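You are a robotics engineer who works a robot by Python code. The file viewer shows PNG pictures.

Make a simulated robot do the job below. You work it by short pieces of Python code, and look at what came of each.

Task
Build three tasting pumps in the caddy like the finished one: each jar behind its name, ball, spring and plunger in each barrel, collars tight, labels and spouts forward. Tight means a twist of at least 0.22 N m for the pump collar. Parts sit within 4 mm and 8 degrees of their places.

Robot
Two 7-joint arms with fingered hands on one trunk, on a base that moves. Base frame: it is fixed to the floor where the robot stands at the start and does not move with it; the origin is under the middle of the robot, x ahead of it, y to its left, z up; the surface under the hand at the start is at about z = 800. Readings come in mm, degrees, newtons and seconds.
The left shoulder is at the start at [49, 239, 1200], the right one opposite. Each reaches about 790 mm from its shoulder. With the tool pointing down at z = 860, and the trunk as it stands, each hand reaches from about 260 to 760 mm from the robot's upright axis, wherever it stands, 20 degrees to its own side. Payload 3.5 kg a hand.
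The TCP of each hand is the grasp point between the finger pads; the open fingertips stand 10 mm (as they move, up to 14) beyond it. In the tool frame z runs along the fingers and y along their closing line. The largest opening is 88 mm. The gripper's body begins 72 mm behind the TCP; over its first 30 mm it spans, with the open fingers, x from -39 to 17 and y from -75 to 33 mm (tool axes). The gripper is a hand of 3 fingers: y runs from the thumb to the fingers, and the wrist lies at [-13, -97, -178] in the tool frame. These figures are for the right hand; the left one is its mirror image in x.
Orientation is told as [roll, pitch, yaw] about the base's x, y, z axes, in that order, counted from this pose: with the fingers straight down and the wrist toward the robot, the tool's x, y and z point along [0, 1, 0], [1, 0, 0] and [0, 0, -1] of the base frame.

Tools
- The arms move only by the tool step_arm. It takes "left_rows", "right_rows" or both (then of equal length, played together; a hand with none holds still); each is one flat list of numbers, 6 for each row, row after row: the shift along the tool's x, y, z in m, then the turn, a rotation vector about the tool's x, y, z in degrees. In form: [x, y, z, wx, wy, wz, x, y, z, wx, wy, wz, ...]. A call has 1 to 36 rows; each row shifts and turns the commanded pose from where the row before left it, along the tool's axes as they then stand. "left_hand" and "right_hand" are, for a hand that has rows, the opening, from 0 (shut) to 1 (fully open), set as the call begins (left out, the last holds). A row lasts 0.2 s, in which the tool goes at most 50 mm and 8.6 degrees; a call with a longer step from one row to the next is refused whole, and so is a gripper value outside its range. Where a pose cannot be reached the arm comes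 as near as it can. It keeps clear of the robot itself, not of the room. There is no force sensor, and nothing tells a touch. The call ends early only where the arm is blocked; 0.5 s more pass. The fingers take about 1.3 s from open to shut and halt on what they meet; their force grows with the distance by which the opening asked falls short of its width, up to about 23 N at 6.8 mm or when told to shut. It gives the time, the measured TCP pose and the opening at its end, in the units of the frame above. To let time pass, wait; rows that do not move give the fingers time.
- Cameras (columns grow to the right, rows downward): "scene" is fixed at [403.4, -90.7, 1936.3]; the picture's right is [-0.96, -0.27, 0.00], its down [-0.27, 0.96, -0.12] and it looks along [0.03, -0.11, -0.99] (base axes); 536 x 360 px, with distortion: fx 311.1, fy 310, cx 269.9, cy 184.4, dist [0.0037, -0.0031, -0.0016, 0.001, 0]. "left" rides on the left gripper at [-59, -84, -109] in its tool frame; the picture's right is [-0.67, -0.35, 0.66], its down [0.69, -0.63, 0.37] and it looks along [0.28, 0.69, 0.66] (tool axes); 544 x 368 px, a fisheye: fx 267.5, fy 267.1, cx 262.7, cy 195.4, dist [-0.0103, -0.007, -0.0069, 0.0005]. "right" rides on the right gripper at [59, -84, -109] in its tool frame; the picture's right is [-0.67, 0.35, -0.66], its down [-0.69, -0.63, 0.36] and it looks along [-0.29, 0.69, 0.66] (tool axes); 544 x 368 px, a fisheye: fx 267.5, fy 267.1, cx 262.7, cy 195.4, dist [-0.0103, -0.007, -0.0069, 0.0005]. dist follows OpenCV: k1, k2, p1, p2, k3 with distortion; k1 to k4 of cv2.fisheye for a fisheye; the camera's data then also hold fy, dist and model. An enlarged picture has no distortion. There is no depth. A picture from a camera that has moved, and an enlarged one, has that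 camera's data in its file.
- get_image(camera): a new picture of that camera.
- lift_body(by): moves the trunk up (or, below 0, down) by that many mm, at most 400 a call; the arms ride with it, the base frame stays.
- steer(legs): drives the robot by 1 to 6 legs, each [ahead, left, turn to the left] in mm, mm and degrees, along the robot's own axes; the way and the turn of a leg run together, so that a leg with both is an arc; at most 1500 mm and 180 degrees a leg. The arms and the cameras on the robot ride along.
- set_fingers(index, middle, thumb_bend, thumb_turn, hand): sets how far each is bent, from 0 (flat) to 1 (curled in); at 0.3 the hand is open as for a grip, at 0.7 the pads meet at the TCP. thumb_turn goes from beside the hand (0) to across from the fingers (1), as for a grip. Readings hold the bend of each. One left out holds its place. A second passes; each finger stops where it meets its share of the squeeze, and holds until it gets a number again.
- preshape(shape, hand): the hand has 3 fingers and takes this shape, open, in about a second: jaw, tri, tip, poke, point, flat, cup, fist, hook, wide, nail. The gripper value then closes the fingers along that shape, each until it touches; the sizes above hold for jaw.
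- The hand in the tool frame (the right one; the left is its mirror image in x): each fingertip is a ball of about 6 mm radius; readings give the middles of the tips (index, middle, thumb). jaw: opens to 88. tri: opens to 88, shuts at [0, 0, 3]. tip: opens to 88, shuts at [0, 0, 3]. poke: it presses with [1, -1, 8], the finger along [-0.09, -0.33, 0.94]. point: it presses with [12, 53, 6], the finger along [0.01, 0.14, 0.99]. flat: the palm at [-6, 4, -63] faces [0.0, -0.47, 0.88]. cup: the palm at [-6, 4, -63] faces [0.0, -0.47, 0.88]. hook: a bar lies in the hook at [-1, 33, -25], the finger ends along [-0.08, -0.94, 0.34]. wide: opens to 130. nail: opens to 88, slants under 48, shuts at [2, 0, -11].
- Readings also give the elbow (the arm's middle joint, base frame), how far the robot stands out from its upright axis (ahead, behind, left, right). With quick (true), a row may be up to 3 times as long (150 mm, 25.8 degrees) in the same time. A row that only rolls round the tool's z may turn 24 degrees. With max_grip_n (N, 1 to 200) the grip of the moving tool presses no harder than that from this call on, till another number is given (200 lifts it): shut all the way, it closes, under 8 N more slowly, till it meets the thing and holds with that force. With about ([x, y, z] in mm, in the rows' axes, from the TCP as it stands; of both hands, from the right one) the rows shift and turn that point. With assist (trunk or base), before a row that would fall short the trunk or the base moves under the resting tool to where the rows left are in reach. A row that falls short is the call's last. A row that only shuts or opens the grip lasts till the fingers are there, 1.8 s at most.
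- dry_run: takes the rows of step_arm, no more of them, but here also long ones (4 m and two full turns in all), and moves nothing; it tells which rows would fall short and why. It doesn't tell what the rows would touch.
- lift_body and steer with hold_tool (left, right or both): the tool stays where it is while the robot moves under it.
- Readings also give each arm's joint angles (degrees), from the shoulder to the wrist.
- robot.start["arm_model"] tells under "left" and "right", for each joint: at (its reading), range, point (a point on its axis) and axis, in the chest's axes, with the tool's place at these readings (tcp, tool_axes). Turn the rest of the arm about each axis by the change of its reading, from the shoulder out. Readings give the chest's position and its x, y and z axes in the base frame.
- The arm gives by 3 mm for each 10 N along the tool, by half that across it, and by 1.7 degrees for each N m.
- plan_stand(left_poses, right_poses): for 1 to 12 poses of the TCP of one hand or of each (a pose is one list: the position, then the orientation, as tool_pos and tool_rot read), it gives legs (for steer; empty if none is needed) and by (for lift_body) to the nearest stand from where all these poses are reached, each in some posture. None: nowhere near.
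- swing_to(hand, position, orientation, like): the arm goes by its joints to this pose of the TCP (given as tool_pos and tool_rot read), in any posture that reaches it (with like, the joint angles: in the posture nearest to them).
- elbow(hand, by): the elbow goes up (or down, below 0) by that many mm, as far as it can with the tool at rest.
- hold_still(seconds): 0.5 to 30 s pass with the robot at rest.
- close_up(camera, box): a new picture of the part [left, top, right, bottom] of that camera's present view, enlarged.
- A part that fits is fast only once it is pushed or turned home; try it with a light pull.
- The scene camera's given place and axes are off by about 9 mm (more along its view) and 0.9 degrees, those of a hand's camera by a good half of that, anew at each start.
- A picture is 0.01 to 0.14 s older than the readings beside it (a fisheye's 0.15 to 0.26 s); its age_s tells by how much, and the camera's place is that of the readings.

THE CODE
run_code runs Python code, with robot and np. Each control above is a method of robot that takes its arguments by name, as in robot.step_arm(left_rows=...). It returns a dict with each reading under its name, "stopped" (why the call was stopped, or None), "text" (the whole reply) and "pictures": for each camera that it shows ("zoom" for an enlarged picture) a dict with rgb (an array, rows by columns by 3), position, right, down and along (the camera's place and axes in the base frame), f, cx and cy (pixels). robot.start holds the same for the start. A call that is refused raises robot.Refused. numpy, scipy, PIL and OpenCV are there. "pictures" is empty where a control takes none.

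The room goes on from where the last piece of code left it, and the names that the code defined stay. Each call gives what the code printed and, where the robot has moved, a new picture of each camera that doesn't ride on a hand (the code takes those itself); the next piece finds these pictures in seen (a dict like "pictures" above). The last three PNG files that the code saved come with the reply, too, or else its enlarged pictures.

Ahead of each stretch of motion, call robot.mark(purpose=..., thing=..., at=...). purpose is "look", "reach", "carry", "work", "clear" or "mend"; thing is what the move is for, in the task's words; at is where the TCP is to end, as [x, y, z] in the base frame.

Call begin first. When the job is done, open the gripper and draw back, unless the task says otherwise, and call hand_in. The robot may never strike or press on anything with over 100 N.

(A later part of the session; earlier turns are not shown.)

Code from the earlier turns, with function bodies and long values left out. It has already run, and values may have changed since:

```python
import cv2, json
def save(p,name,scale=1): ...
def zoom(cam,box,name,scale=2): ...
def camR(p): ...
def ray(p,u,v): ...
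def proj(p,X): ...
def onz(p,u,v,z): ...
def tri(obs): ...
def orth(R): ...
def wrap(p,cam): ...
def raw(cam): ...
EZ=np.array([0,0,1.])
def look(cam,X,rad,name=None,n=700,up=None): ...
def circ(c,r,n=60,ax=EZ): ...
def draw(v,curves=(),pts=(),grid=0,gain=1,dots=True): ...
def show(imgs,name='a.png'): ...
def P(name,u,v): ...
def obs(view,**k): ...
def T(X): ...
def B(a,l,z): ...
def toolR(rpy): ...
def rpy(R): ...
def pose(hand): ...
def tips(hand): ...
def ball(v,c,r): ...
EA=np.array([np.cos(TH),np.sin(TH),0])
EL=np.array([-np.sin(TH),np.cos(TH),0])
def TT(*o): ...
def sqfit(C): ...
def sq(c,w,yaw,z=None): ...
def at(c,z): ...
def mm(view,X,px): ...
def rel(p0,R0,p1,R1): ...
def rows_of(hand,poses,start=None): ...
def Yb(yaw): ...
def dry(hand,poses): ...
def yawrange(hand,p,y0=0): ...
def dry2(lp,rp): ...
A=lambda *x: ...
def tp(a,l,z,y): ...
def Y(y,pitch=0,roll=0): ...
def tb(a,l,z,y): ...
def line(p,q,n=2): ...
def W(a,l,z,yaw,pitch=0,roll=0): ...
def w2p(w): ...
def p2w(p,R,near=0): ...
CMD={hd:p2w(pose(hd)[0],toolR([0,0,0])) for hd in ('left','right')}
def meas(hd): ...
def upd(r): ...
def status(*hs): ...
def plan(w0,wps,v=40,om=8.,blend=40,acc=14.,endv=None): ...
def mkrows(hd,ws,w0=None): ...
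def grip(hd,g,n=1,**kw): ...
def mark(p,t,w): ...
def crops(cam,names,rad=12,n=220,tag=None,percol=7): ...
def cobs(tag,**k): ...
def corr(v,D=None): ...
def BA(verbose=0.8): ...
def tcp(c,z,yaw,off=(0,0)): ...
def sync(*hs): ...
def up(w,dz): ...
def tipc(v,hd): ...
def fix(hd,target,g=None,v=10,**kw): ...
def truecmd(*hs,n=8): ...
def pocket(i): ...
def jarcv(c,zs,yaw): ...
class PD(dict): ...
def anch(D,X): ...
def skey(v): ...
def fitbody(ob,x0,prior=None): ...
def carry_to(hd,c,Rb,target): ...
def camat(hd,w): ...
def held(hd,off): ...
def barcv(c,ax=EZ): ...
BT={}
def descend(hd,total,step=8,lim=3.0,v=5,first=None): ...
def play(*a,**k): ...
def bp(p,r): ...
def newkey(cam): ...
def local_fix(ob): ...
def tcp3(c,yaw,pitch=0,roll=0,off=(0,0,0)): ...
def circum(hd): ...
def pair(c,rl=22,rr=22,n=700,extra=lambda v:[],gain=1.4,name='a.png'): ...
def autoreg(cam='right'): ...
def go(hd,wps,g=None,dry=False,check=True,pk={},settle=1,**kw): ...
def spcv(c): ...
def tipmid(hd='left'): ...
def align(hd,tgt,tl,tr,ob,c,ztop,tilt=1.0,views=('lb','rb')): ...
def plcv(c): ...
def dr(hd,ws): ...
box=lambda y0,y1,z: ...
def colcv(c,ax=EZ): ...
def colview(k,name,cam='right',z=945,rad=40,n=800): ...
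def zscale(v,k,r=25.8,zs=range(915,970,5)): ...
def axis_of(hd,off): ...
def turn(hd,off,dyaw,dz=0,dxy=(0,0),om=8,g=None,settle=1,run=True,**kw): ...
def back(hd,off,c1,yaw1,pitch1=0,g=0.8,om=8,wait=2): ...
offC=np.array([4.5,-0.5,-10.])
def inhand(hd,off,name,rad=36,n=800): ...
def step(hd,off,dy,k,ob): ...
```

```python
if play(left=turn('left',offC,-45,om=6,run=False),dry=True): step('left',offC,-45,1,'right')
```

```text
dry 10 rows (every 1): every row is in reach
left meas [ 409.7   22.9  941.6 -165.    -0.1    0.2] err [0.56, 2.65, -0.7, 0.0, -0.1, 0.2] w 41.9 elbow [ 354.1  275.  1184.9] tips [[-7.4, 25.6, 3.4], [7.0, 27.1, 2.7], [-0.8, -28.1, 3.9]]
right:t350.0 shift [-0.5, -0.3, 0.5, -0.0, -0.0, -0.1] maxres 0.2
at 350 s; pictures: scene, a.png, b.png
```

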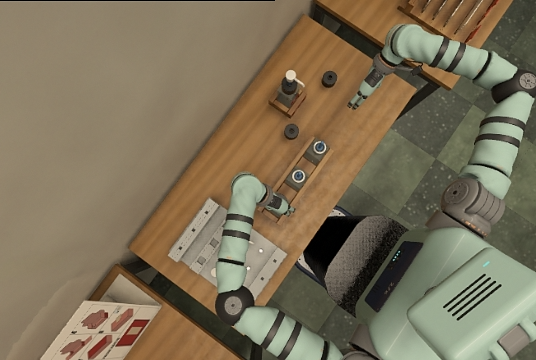

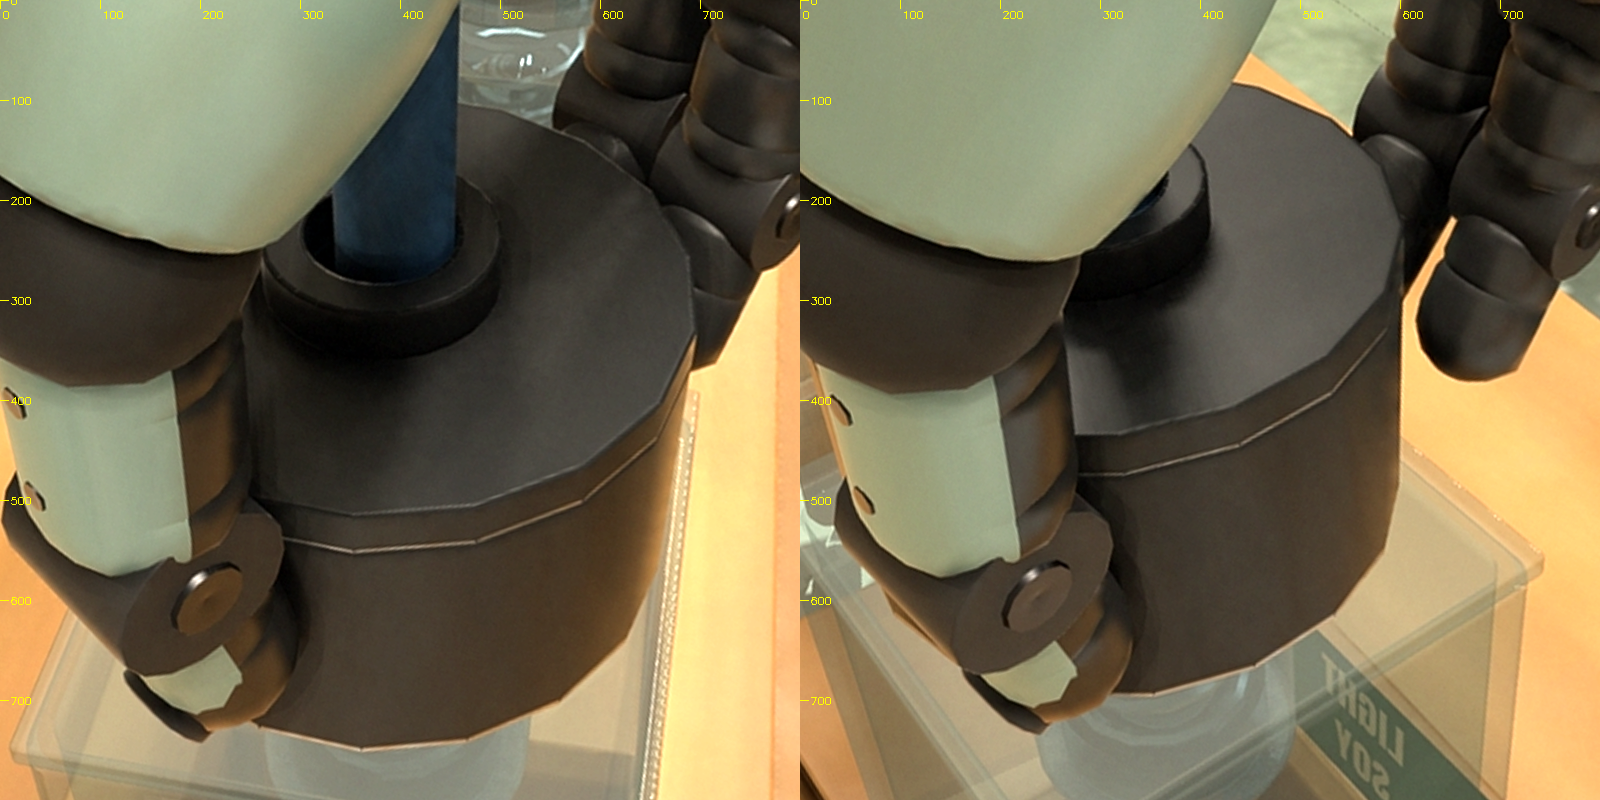

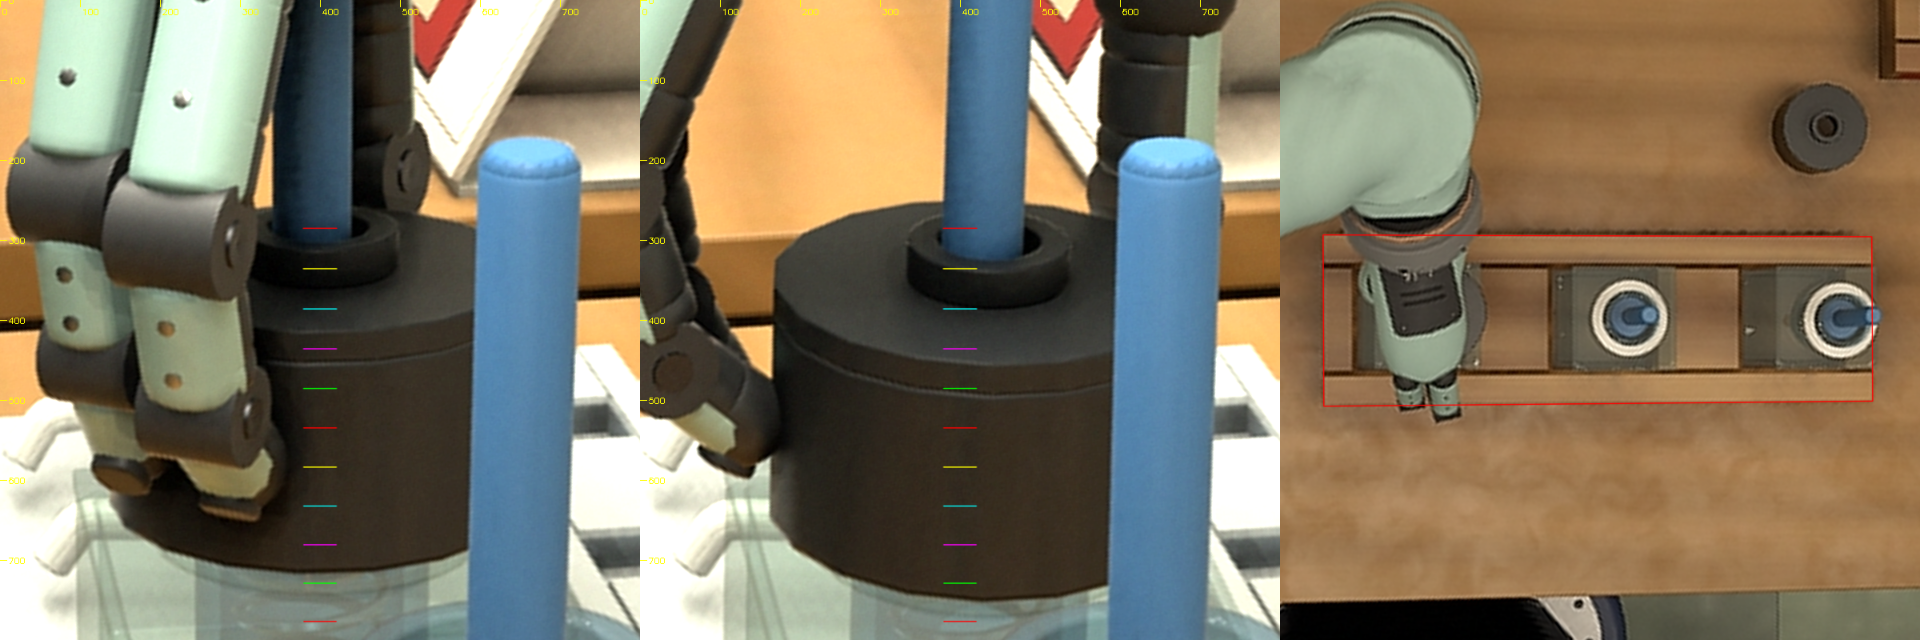

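```python
back('left',offC,(411.0,15.0,951.0),-138,wait=3)
autoreg(); newkey('left'); ve2=colview(1,'cd'); status('left')
def rect(cam,c,rad=45,n=600,R=None):
    "top view of the horizontal plane through c (table axes: up = ahead)"
    v=look(cam,c,rad*1.25,n=900); cc=corr(v); s=np.linspace(rad,-rad,n); A,L=np.meshgrid(s,s,indexing='ij')
    X=c+A.reshape(-1,1)*EA+L.reshape(-1,1)*EL; uv=proj(cc,X).reshape(n,n,2).astype(np.float32)
    return cv2.remap(v['rgb'],uv[...,0],uv[...,1],cv2.INTER_LINEAR)
def gn(i,g): return np.clip(i.astype(float)*g,0,255).astype(np.uint8)
A0=[gn(rect('left',B(413,17,951)),2.2),gn(rect('left',B(413,17,915.7),55),1.2),cv2.resize(draw(ve2,zscale(ve2,1),grid=100,gain=1.8),(600,600))]
show(A0)
```

```text
dry 9 rows (every 1): every row is in reach
right:t353.3 shift [-0.6, -0.2, 0.8, 0.0, -0.0, -0.1] maxres 0.2
left meas [ 409.2   18.5  939.4 -138.2    0.     0.3] err [1.58, 0.5, -1.6, -0.2, 0.0, 0.3] w 72.6 elbow [ 346.9  318.6 1185.8] tips [[-7.3, 40.7, 2.5], [7.3, 40.8, 3.1], [-0.8, -42.0, 3.0]]
at 353 s; pictures: scene, a.png
```

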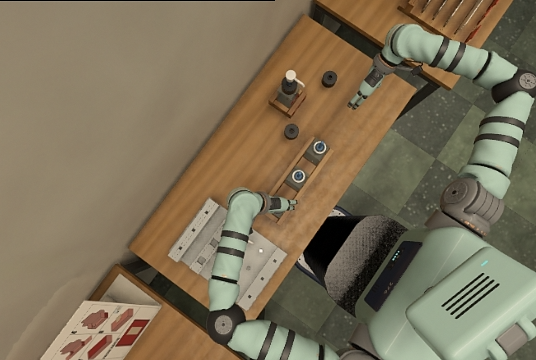

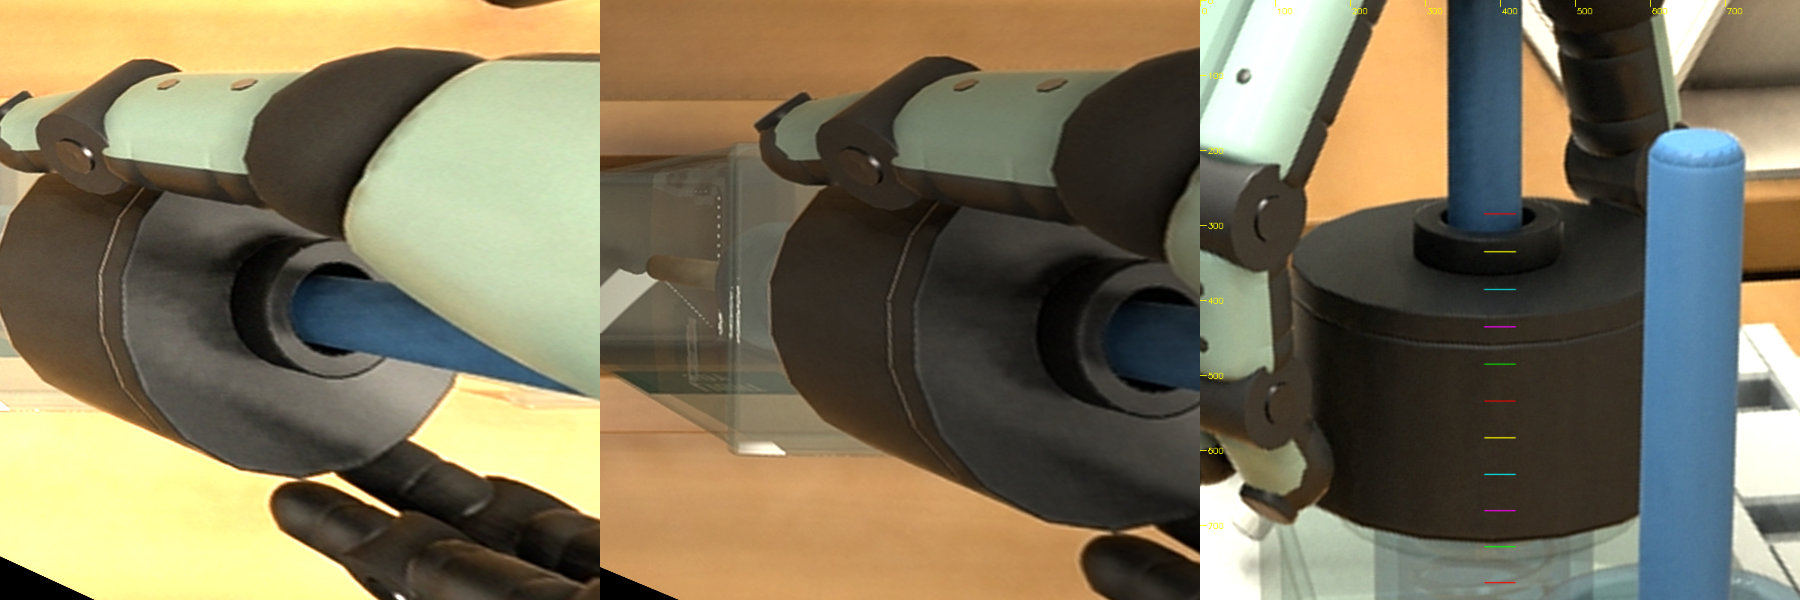

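```python
grip('left',0.3,n=4); newkey('left'); status('left'); inhand('left',offC,'i1'); colview(1,'cd')
step('left',offC,-16,1,'right')
A1=[gn(rect('left',B(413,17,951)),2.2),gn(rect('left',B(413,17,915.7),55),1.2)]
show(A1,'c.png')
```

```text
left meas [ 408.    19.7  939.9 -138.2    0.     0.3] err [0.4, 1.67, -1.1, -0.2, 0.0, 0.3] w 36.8 elbow [ 346.9  318.6 1185.8] tips [[-6.4, 23.2, 3.5], [8.2, 26.1, 2.5], [0.0, -28.7, 3.1]]
left meas [ 409.9   19.6  939.8 -153.    -0.1    0. ] err [1.37, 0.82, -1.2, 1.0, -0.1, 0.0] w 36.3 elbow [ 352.9  294.2 1180.9] tips [[-5.5, 22.8, 2.5], [7.8, 25.1, 2.4], [-5.0, -30.1, 3.7]]
right:t356.6 shift [-0.2, -0.2, 0.5, -0.0, -0.0, -0.2] maxres 0.2
at 357 s; pictures: scene, a.png, b.png, c.png
```

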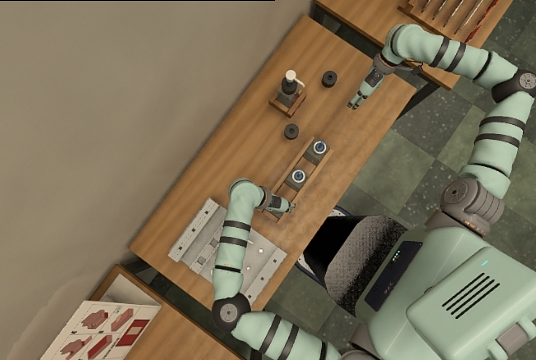

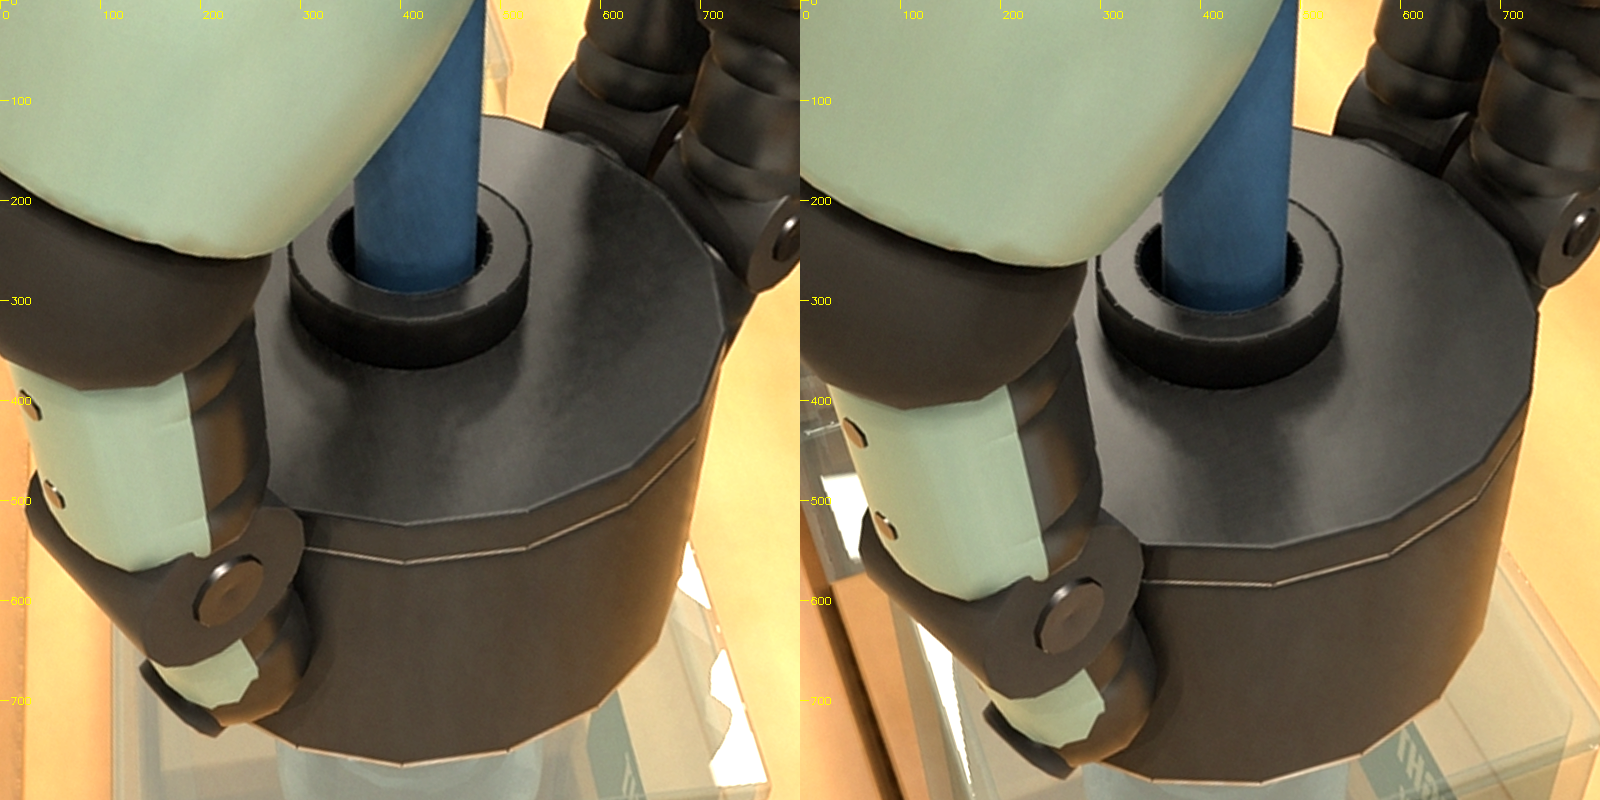

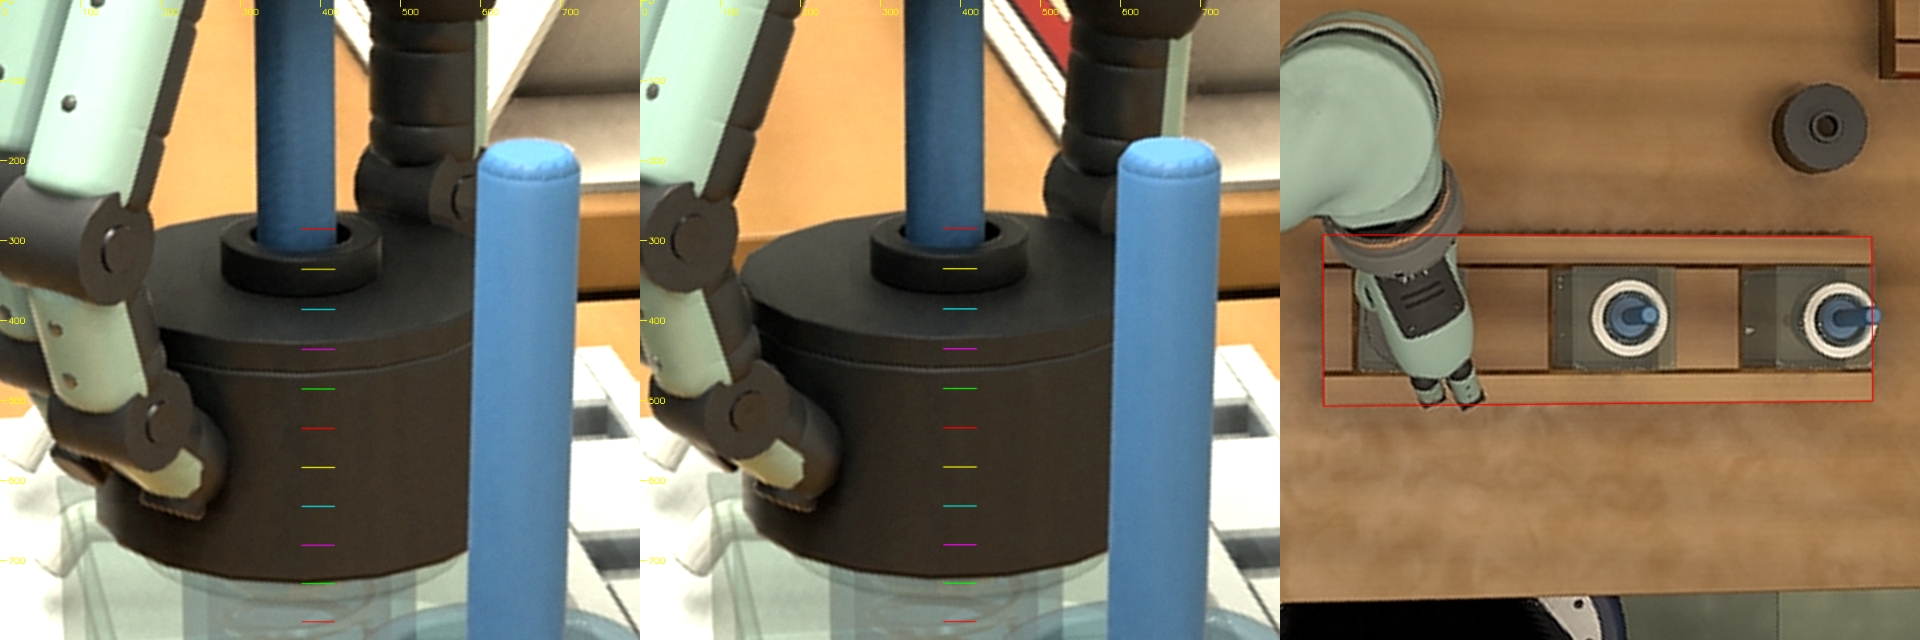

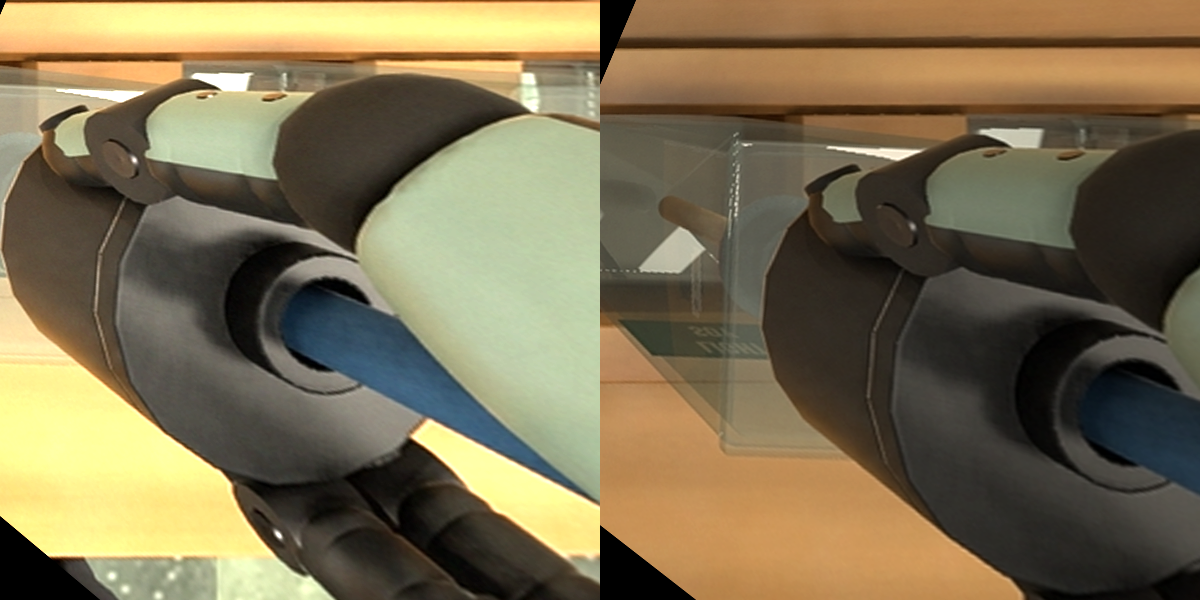

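```python
CA=np.array([530.3,-233.6,832.]); CB=np.array([532.9,-477.9,832.])
wl=CMD['left'].copy(); l0=wl.copy(); l0[3]+=6
OBS=W(400,195,1005,-82)
l1=up(l0,70); l1[1]+=12
L=[l0,l0,l0]+plan(l0,[(l1,25),(OBS,35)],blend=35)
g=tcp3(CA+[0,0,-13],64,0,0,(-2,0,3)); print(g)
m=up(g,120); m[:2]+=[-12,-14]
Rr=[CMD['right']]*3+plan(CMD['right'],[(m,35),(up(g,55),22),(up(g,29),12)],blend=[50,12]); Rr+=[Rr[-1]]*2
print(play(left=L,right=Rr,dry=True),len(L),len(Rr))
```

```text
[ 528.5 -232.7  822.    64.     0.     0. ]
dry 17 rows (every 1): every row is in reach
True 17 17
at 357 s; pictures: scene
```

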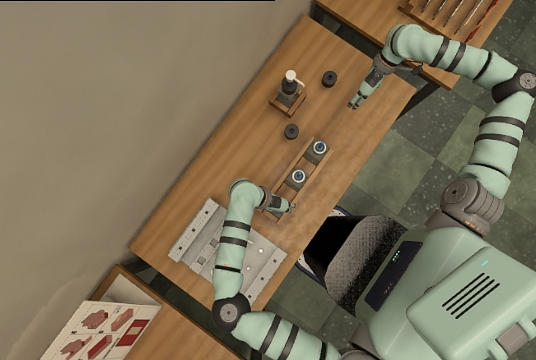

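```python
mark('clear','collar',OBS)
play(left=L[:3],lh=0.8)
mark('reach','collar',g)
play(left=L[3:],right=Rr[3:],rh=0.75); status()
def pair2(c,rl=55,rr=55,n=800,extra=lambda v:[],gain=1.5,name='a.png'):
    newkey('left'); newkey('right')
    v=look('left',c,rl,'lb',n=n); w=look('right',c,rr,'rb',n=n)
    show([draw(v,extra(v),gain=gain,grid=100),draw(w,extra(w),gain=gain,grid=100)],name)
pair2(B(*CA)+5*EZ,extra=lambda v:colcv(B(*CA))+tipc(v,'right'))
show([raw('left')['rgb'],raw('right')['rgb']],'b.png')
```

```text
left meas [ 401.1  197.6 1001.8  -82.3   -0.2   -0.1] err [1.05, 2.61, -3.2, -0.3, -0.2, -0.1] w 73.0 elbow [ 203.8  492.3 1262.7] tips [[-7.9, 41.7, 3.7], [7.1, 41.8, 4.3], [0.2, -42.4, 3.6]]
right meas [ 526.8 -233.1  851.1   63.6    0.     0.3] err [-1.71, -0.39, 0.1, -0.4, 0.0, 0.3] w 64.1 elbow [ 231.8 -442.2 1063.1] tips [[4.8, 38.8, 4.4], [-9.1, 38.3, 2.8], [0.0, -40.6, 1.7]]
at 362 s; pictures: scene, a.png, b.png
```

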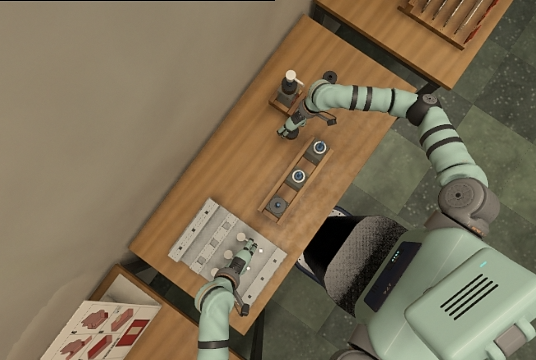

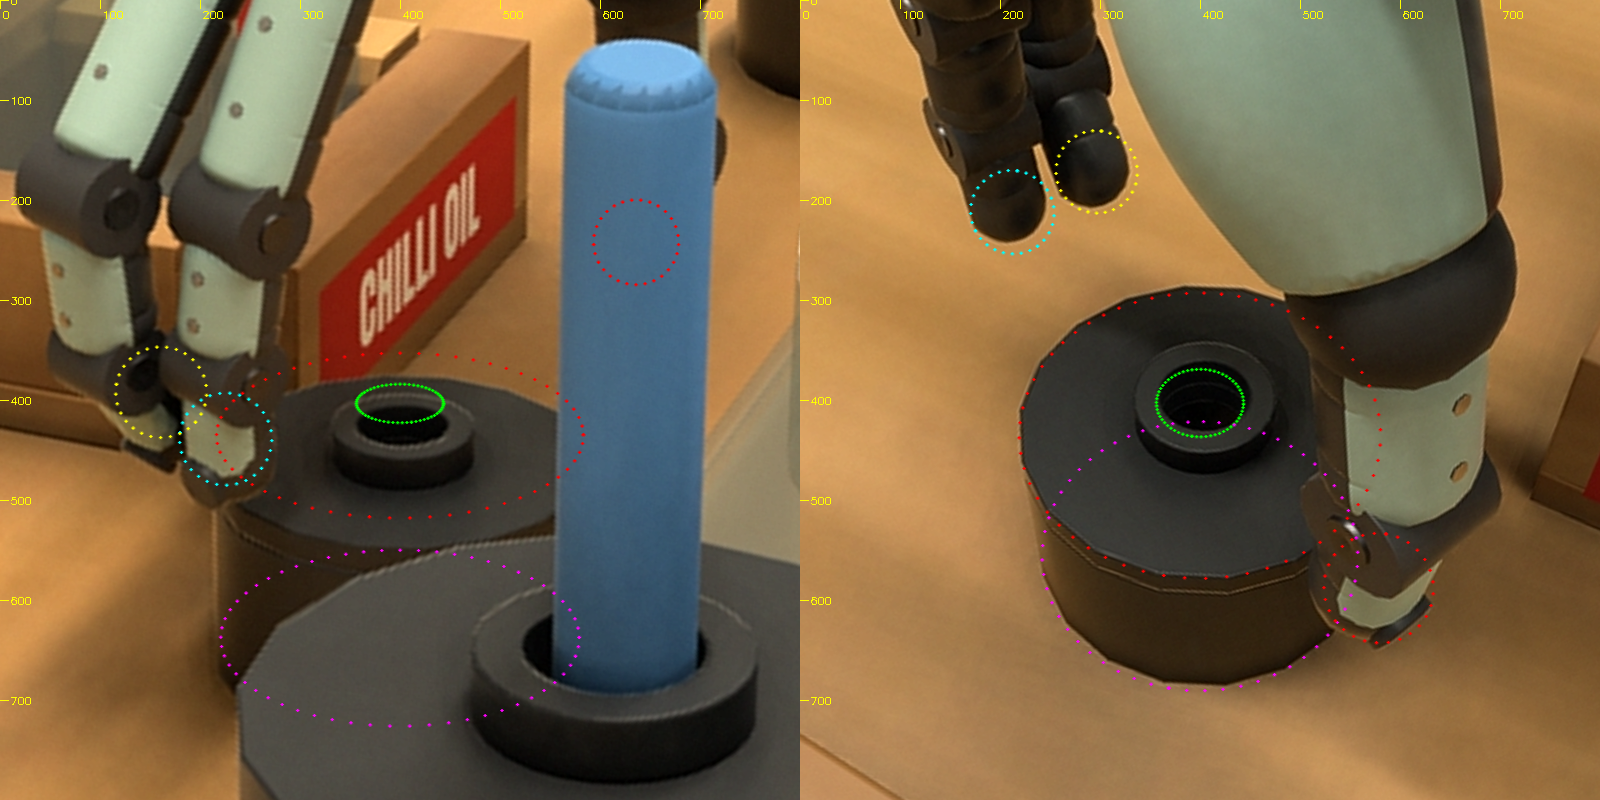

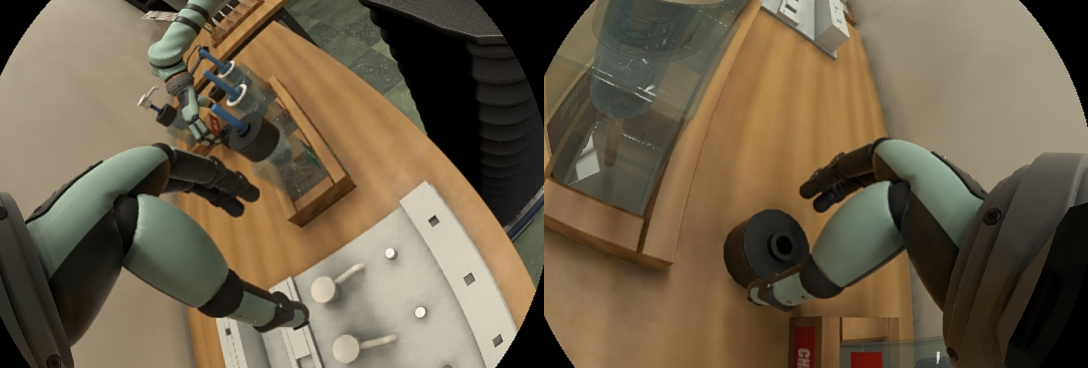

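```python
s=look('scene',B(500,-280,930),130,n=800); l=look('left',B(500,-290,950),120,n=800)
show([s,l])
```

```text
at 362 s; pictures: a.png
```

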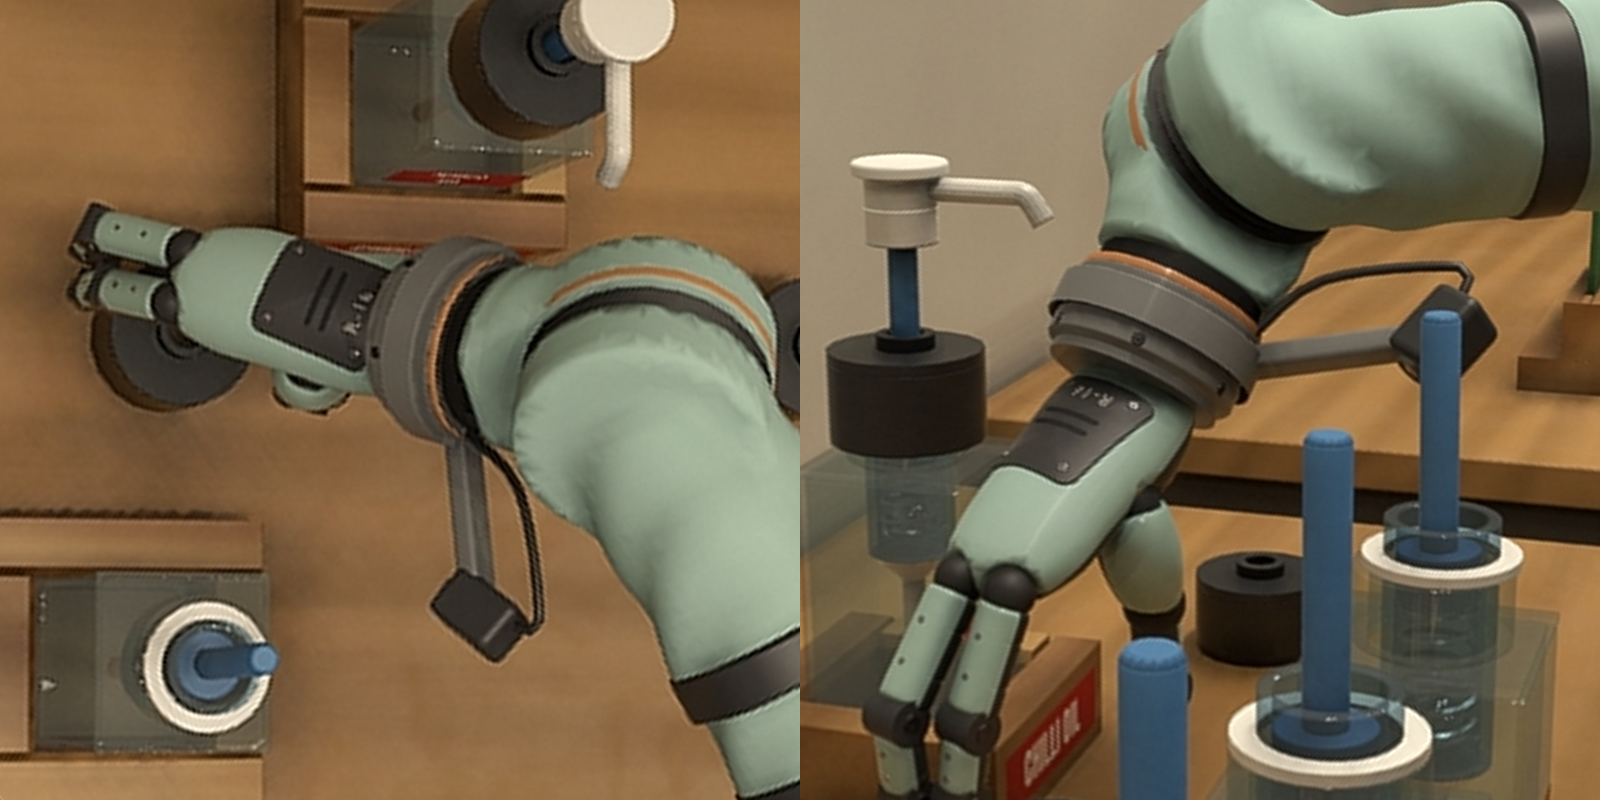

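```python
w=g.copy(); w[:3]+=[1.2,0.8,0]
go('right',[(up(w,18),8),(w,8)],settle=0,check=False,pk=dict(blend=4))
grip('right',42.5/88,n=3,max_grip_n=200); status('right')
pair2(B(*CA)-5*EZ,extra=lambda v:colcv(B(*CA))+tipc(v,'right'))
```

```text
right meas [ 529.3 -233.5  820.8   63.6   -0.1    0.4] err [-0.43, -1.55, -1.2, -0.4, -0.1, 0.4] w 44.5 elbow [ 231.  -433.3 1046.7] tips [[4.6, 28.4, 2.9], [-9.2, 28.7, 2.4], [0.0, -30.2, 2.9]]
at 364 s; pictures: scene, a.png
```

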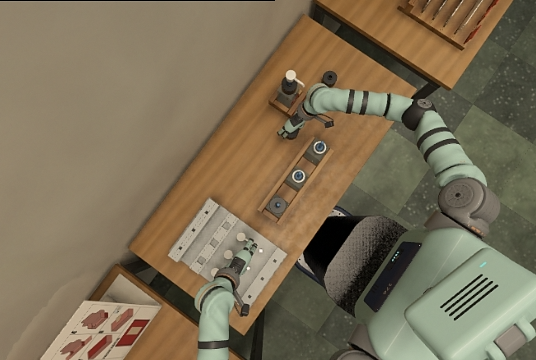

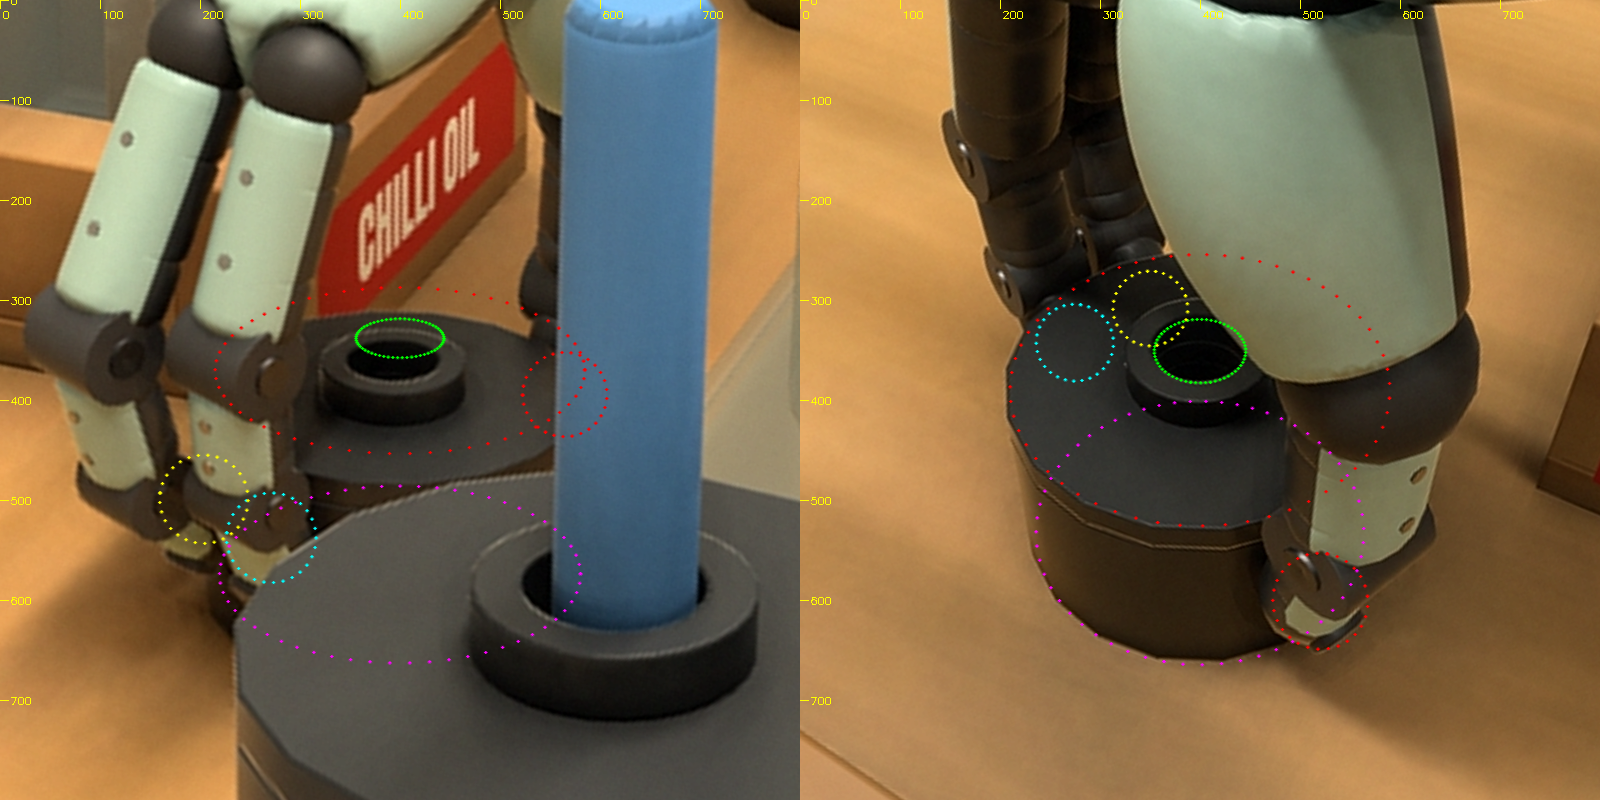

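```python
p,R=pose('right'); X=onz(*P('rb',399,349),836.5); offA=R.T@(X-4.5*EZ-p); print(offA)
offA=np.array([-1.5,0,-10.5])
ST2=np.array([415.0,-95.7,1000.])
w0=CMD['right'].copy(); m0=up(w0,60); m0[0]-=2; m1=up(w0,200); m1[:2]+=[-15,20]; m1[3]+=15
for y0 in (180,172,165):
    hv=tcp3(ST2+[1.0,1.0,39],y0,0,0,offA); m2=up(hv,20)
    ws=plan(w0,[(m0,20),(m1,40),(m2,40),(hv,8)],blend=[20,60,14])[::2]
    sw=[tcp3(ST2+[0,0,-45],y,0,0,offA) for y in range(y0,-46,-12)]
    print(y0,len(ws),len(sw),dr('right',ws+[up(hv,-40)]+sw)[:250])
```

```text
[ -0.9   0.5 -11.2]
180 11 19 right hand would fall short: row 9, 10, 11, 12, 31 (row 9: joint 5 at its end (1 is at the shoulder); short by 24.0 mm and 15.0 degrees; the last pose is in reach with the trunk moved by -50.0 mm; with assist the robot looks for a place from which th
172 11 19 right hand would fall short: row 9, 10, 11, 12, 30, 31 (row 9: joint 5 at its end (1 is at the shoulder); short by 21.0 mm and 13.0 degrees; another posture of the arm reaches the last pose; with assist the robot looks for a place from which the rows
165 10 18 right hand would fall short: row 9, 10, 29 (row 9: joint 5 at its end (1 is at the shoulder); short by 20.0 mm and 11.0 degrees; another posture of the arm reaches the last pose; with assist the robot looks for a place from which the rows are in reac
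at 364 s; pictures: scene
```

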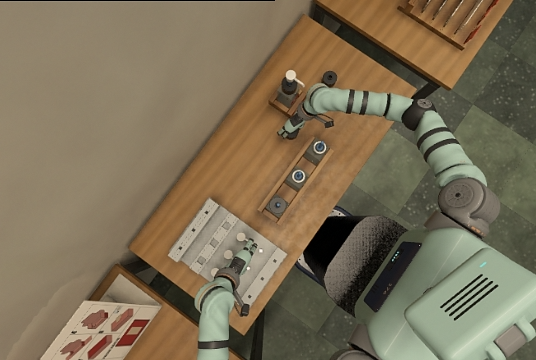

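```python
for y0 in (145,135):
    hv=tcp3(ST2+[1.0,1.0,39],y0,0,0,offA); m2=up(hv,18)
    ws=plan(w0,[(m0,20),(m1,40),(m2,40),(hv,8)],blend=[20,60,14])[::-3][::-1]
    ys=list(range(y0,-31,-15))+[-30]+list(range(0,151,30))+[160,170,180,190]
    sw=[tcp3(ST2+[0,0,-45],y,0,0,offA) for y in ys]
    print(y0,len(ws)+1,ys,dr('right',ws+[up(hv,-40)]+sw)[:250])
```

```text
145 7 [145, 130, 115, 100, 85, 70, 55, 40, 25, 10, -5, -20, -30, 0, 30, 60, 90, 120, 150, 160, 170, 180, 190] every row is in reach
135 7 [135, 120, 105, 90, 75, 60, 45, 30, 15, 0, -15, -30, -30, 0, 30, 60, 90, 120, 150, 160, 170, 180, 190] every row is in reach
at 364 s; pictures: scene
```

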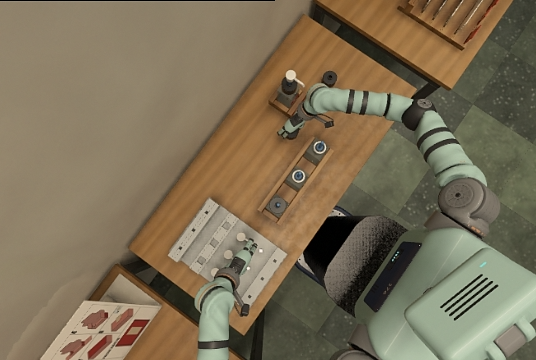

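```python
hv=tcp3(ST2+[1.0,1.0,39],142,0,0,offA); m2=up(hv,18)
mark('carry','collar',up(hv,-82))
r=go('right',[(m0,20),(m1,40),(m2,40),(hv,8)],settle=2,pk=dict(blend=[20,60,14]))
status('right'); c=held('right',offA)
pair2(c-25*EZ,n=900,extra=lambda v:colcv(c)+[circ(B(*ST2),5)])
def detail(hd,k,c):
    ob='left' if hd=='right' else 'right'
    v1=look(hd,B(*BT[k]),28,'h1',n=600); v2=look(hd,c+4.5*EZ,16,'h2',n=600); v3=look(ob,B(*BT[k]),28,'o1',n=600)
    show([draw(v1,[circ(B(*BT[k]),15)],grid=100,gain=1.2),draw(v2,[circ(c+4.5*EZ,6),circ(c+4.5*EZ,9.7)],grid=100,gain=2.5),draw(v3,[circ(B(*BT[k]),15)],grid=100,gain=1.2)],'b.png')
detail('right',2,c)
```

```text
dry 19 rows (every 1): every row is in reach
right meas [ 414.9  -95.8 1027.8  141.8   -0.2   -0.2] err [-0.17, 0.08, -0.7, -0.2, -0.2, -0.2] w 44.1 elbow [ 322.7 -371.9 1149.7] tips [[4.6, 28.4, 2.9], [-9.2, 28.7, 2.4], [-0.8, -29.1, 2.5]]
at 368 s; pictures: scene, a.png, b.png
```

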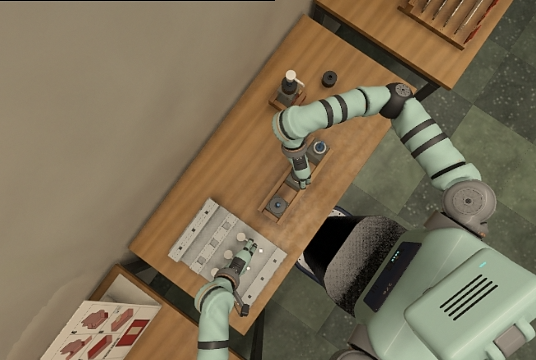

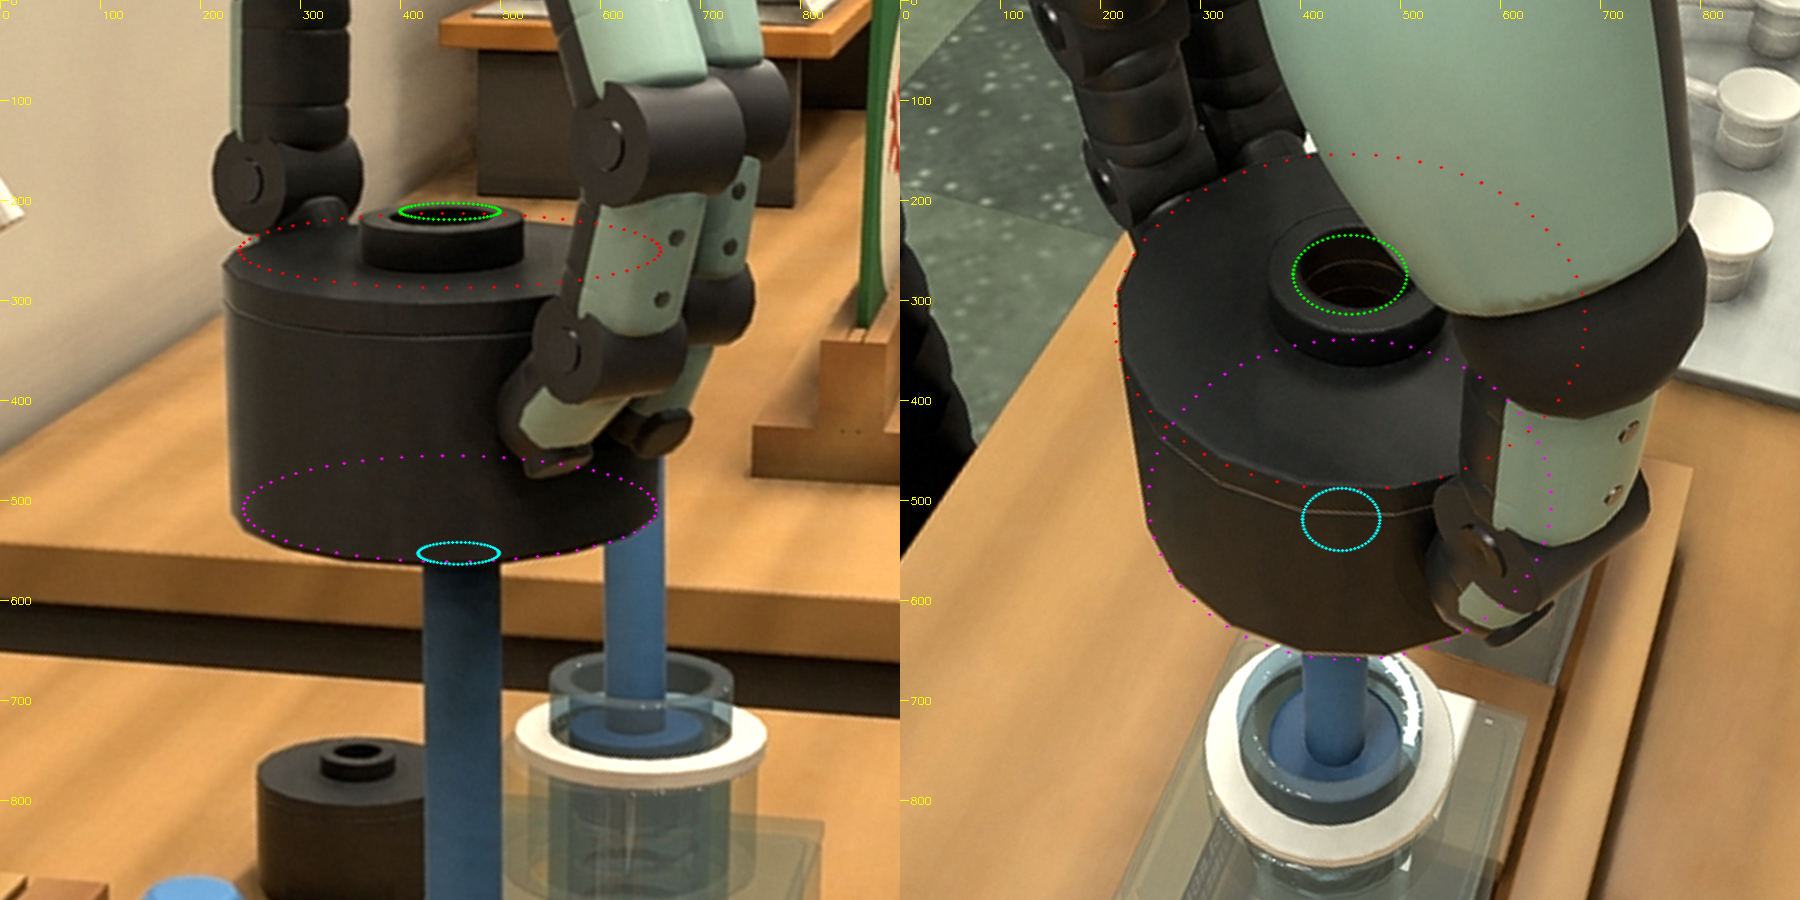

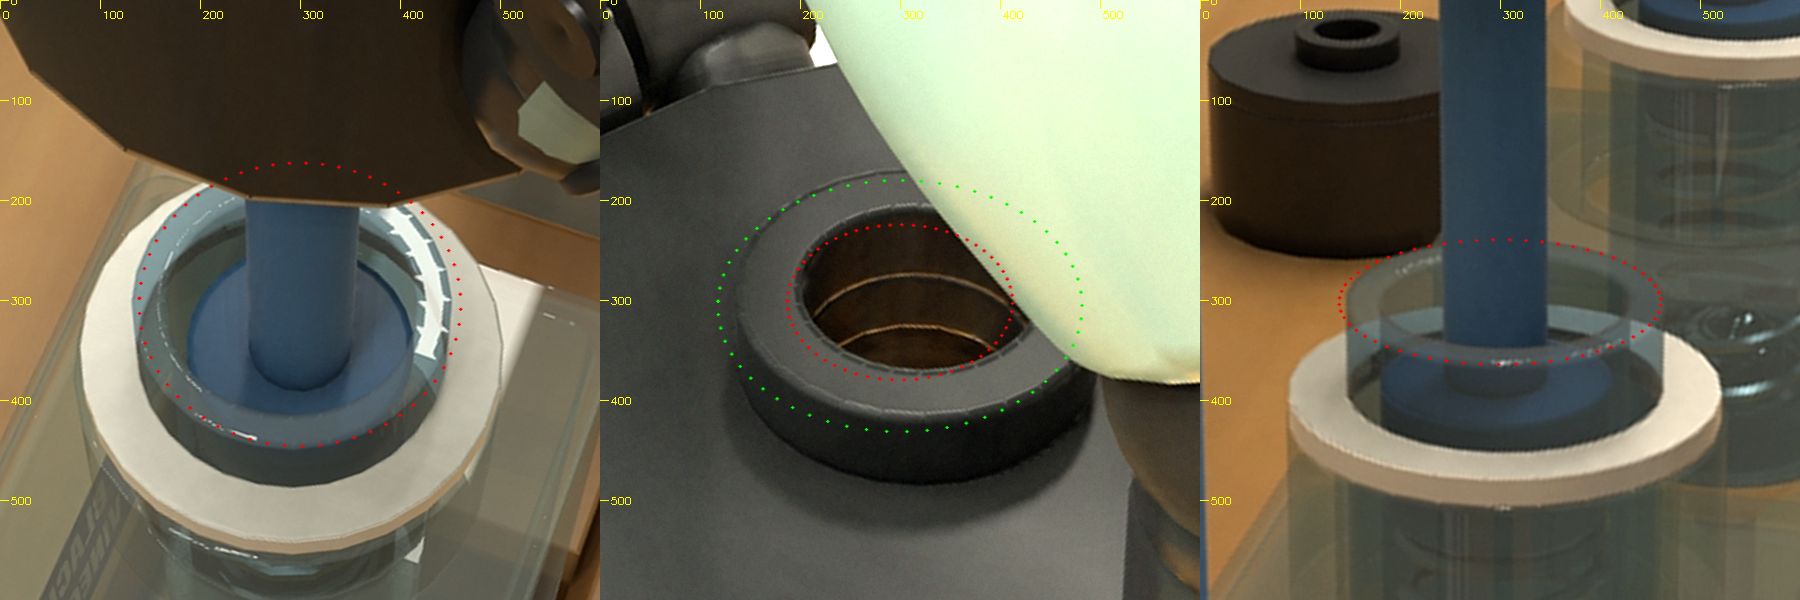

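```python
def coloff(k,h1,o1,h2,obb,footh,stem_o,ov):
    local_fix([('h1',B(*BT[k]),*h1)]); local_fix([('o1',B(*BT[k]),*o1)])
    Xb=T(TT(('h2',*h2),(ov,*obb))); F=T(onz(*P('h1',*footh),937.5)); print('foot',F)
    o,d=ray(*P(ov,*stem_o)); t=(F[1]-T(o)[1])/(T(o+d)-T(o))[1]; S=T(o+d*t); print('stem',S,'shift',(S-Xb)[:2]); return Xb,S
Xb,S=coloff(2,(292,305),(304.5,304),(315,287),(442,217),(301,343),(462,570),'lb')
```

```text
right:t368.4 shift [0.6, 0.4, 0.1, -0.0, 0.0, -0.0] maxres 0.0
left:t368.4 shift [-0.4, 0.1, -0.0, -0.0, -0.0, -0.0] maxres 0.0
[ 416.7  -92.6 1042.7] err [0. 0.]
foot [414.1 -94.4 937.5]
stem [414.6 -94.4 998.6] shift [-2.  -1.8]
at 368 s; pictures: none, as the robot has not moved
```

```python
w=CMD['right'].copy(); w[:2]+=[-2.1,-2.0]
go('right',[(up(w,-8),6),(up(w,-30),9),(up(w,-52),5)],settle=2,check=False,pk=dict(blend=4))
status('right'); c=held('right',offA)
pair2(c-15*EZ,n=900,extra=lambda v:colcv(c)+[circ(B(*ST2),5)])
```

```text
right meas [414.4 -97.9 973.9 141.8  -0.2  -0.2] err [1.43, -0.03, -2.6, -0.2, -0.2, -0.2] w 44.6 elbow [ 311.1 -372.2 1112.5] tips [[4.6, 28.4, 2.9], [-9.2, 28.7, 2.4], [-0.6, -29.5, 2.3]]
at 371 s; pictures: scene, a.png
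```

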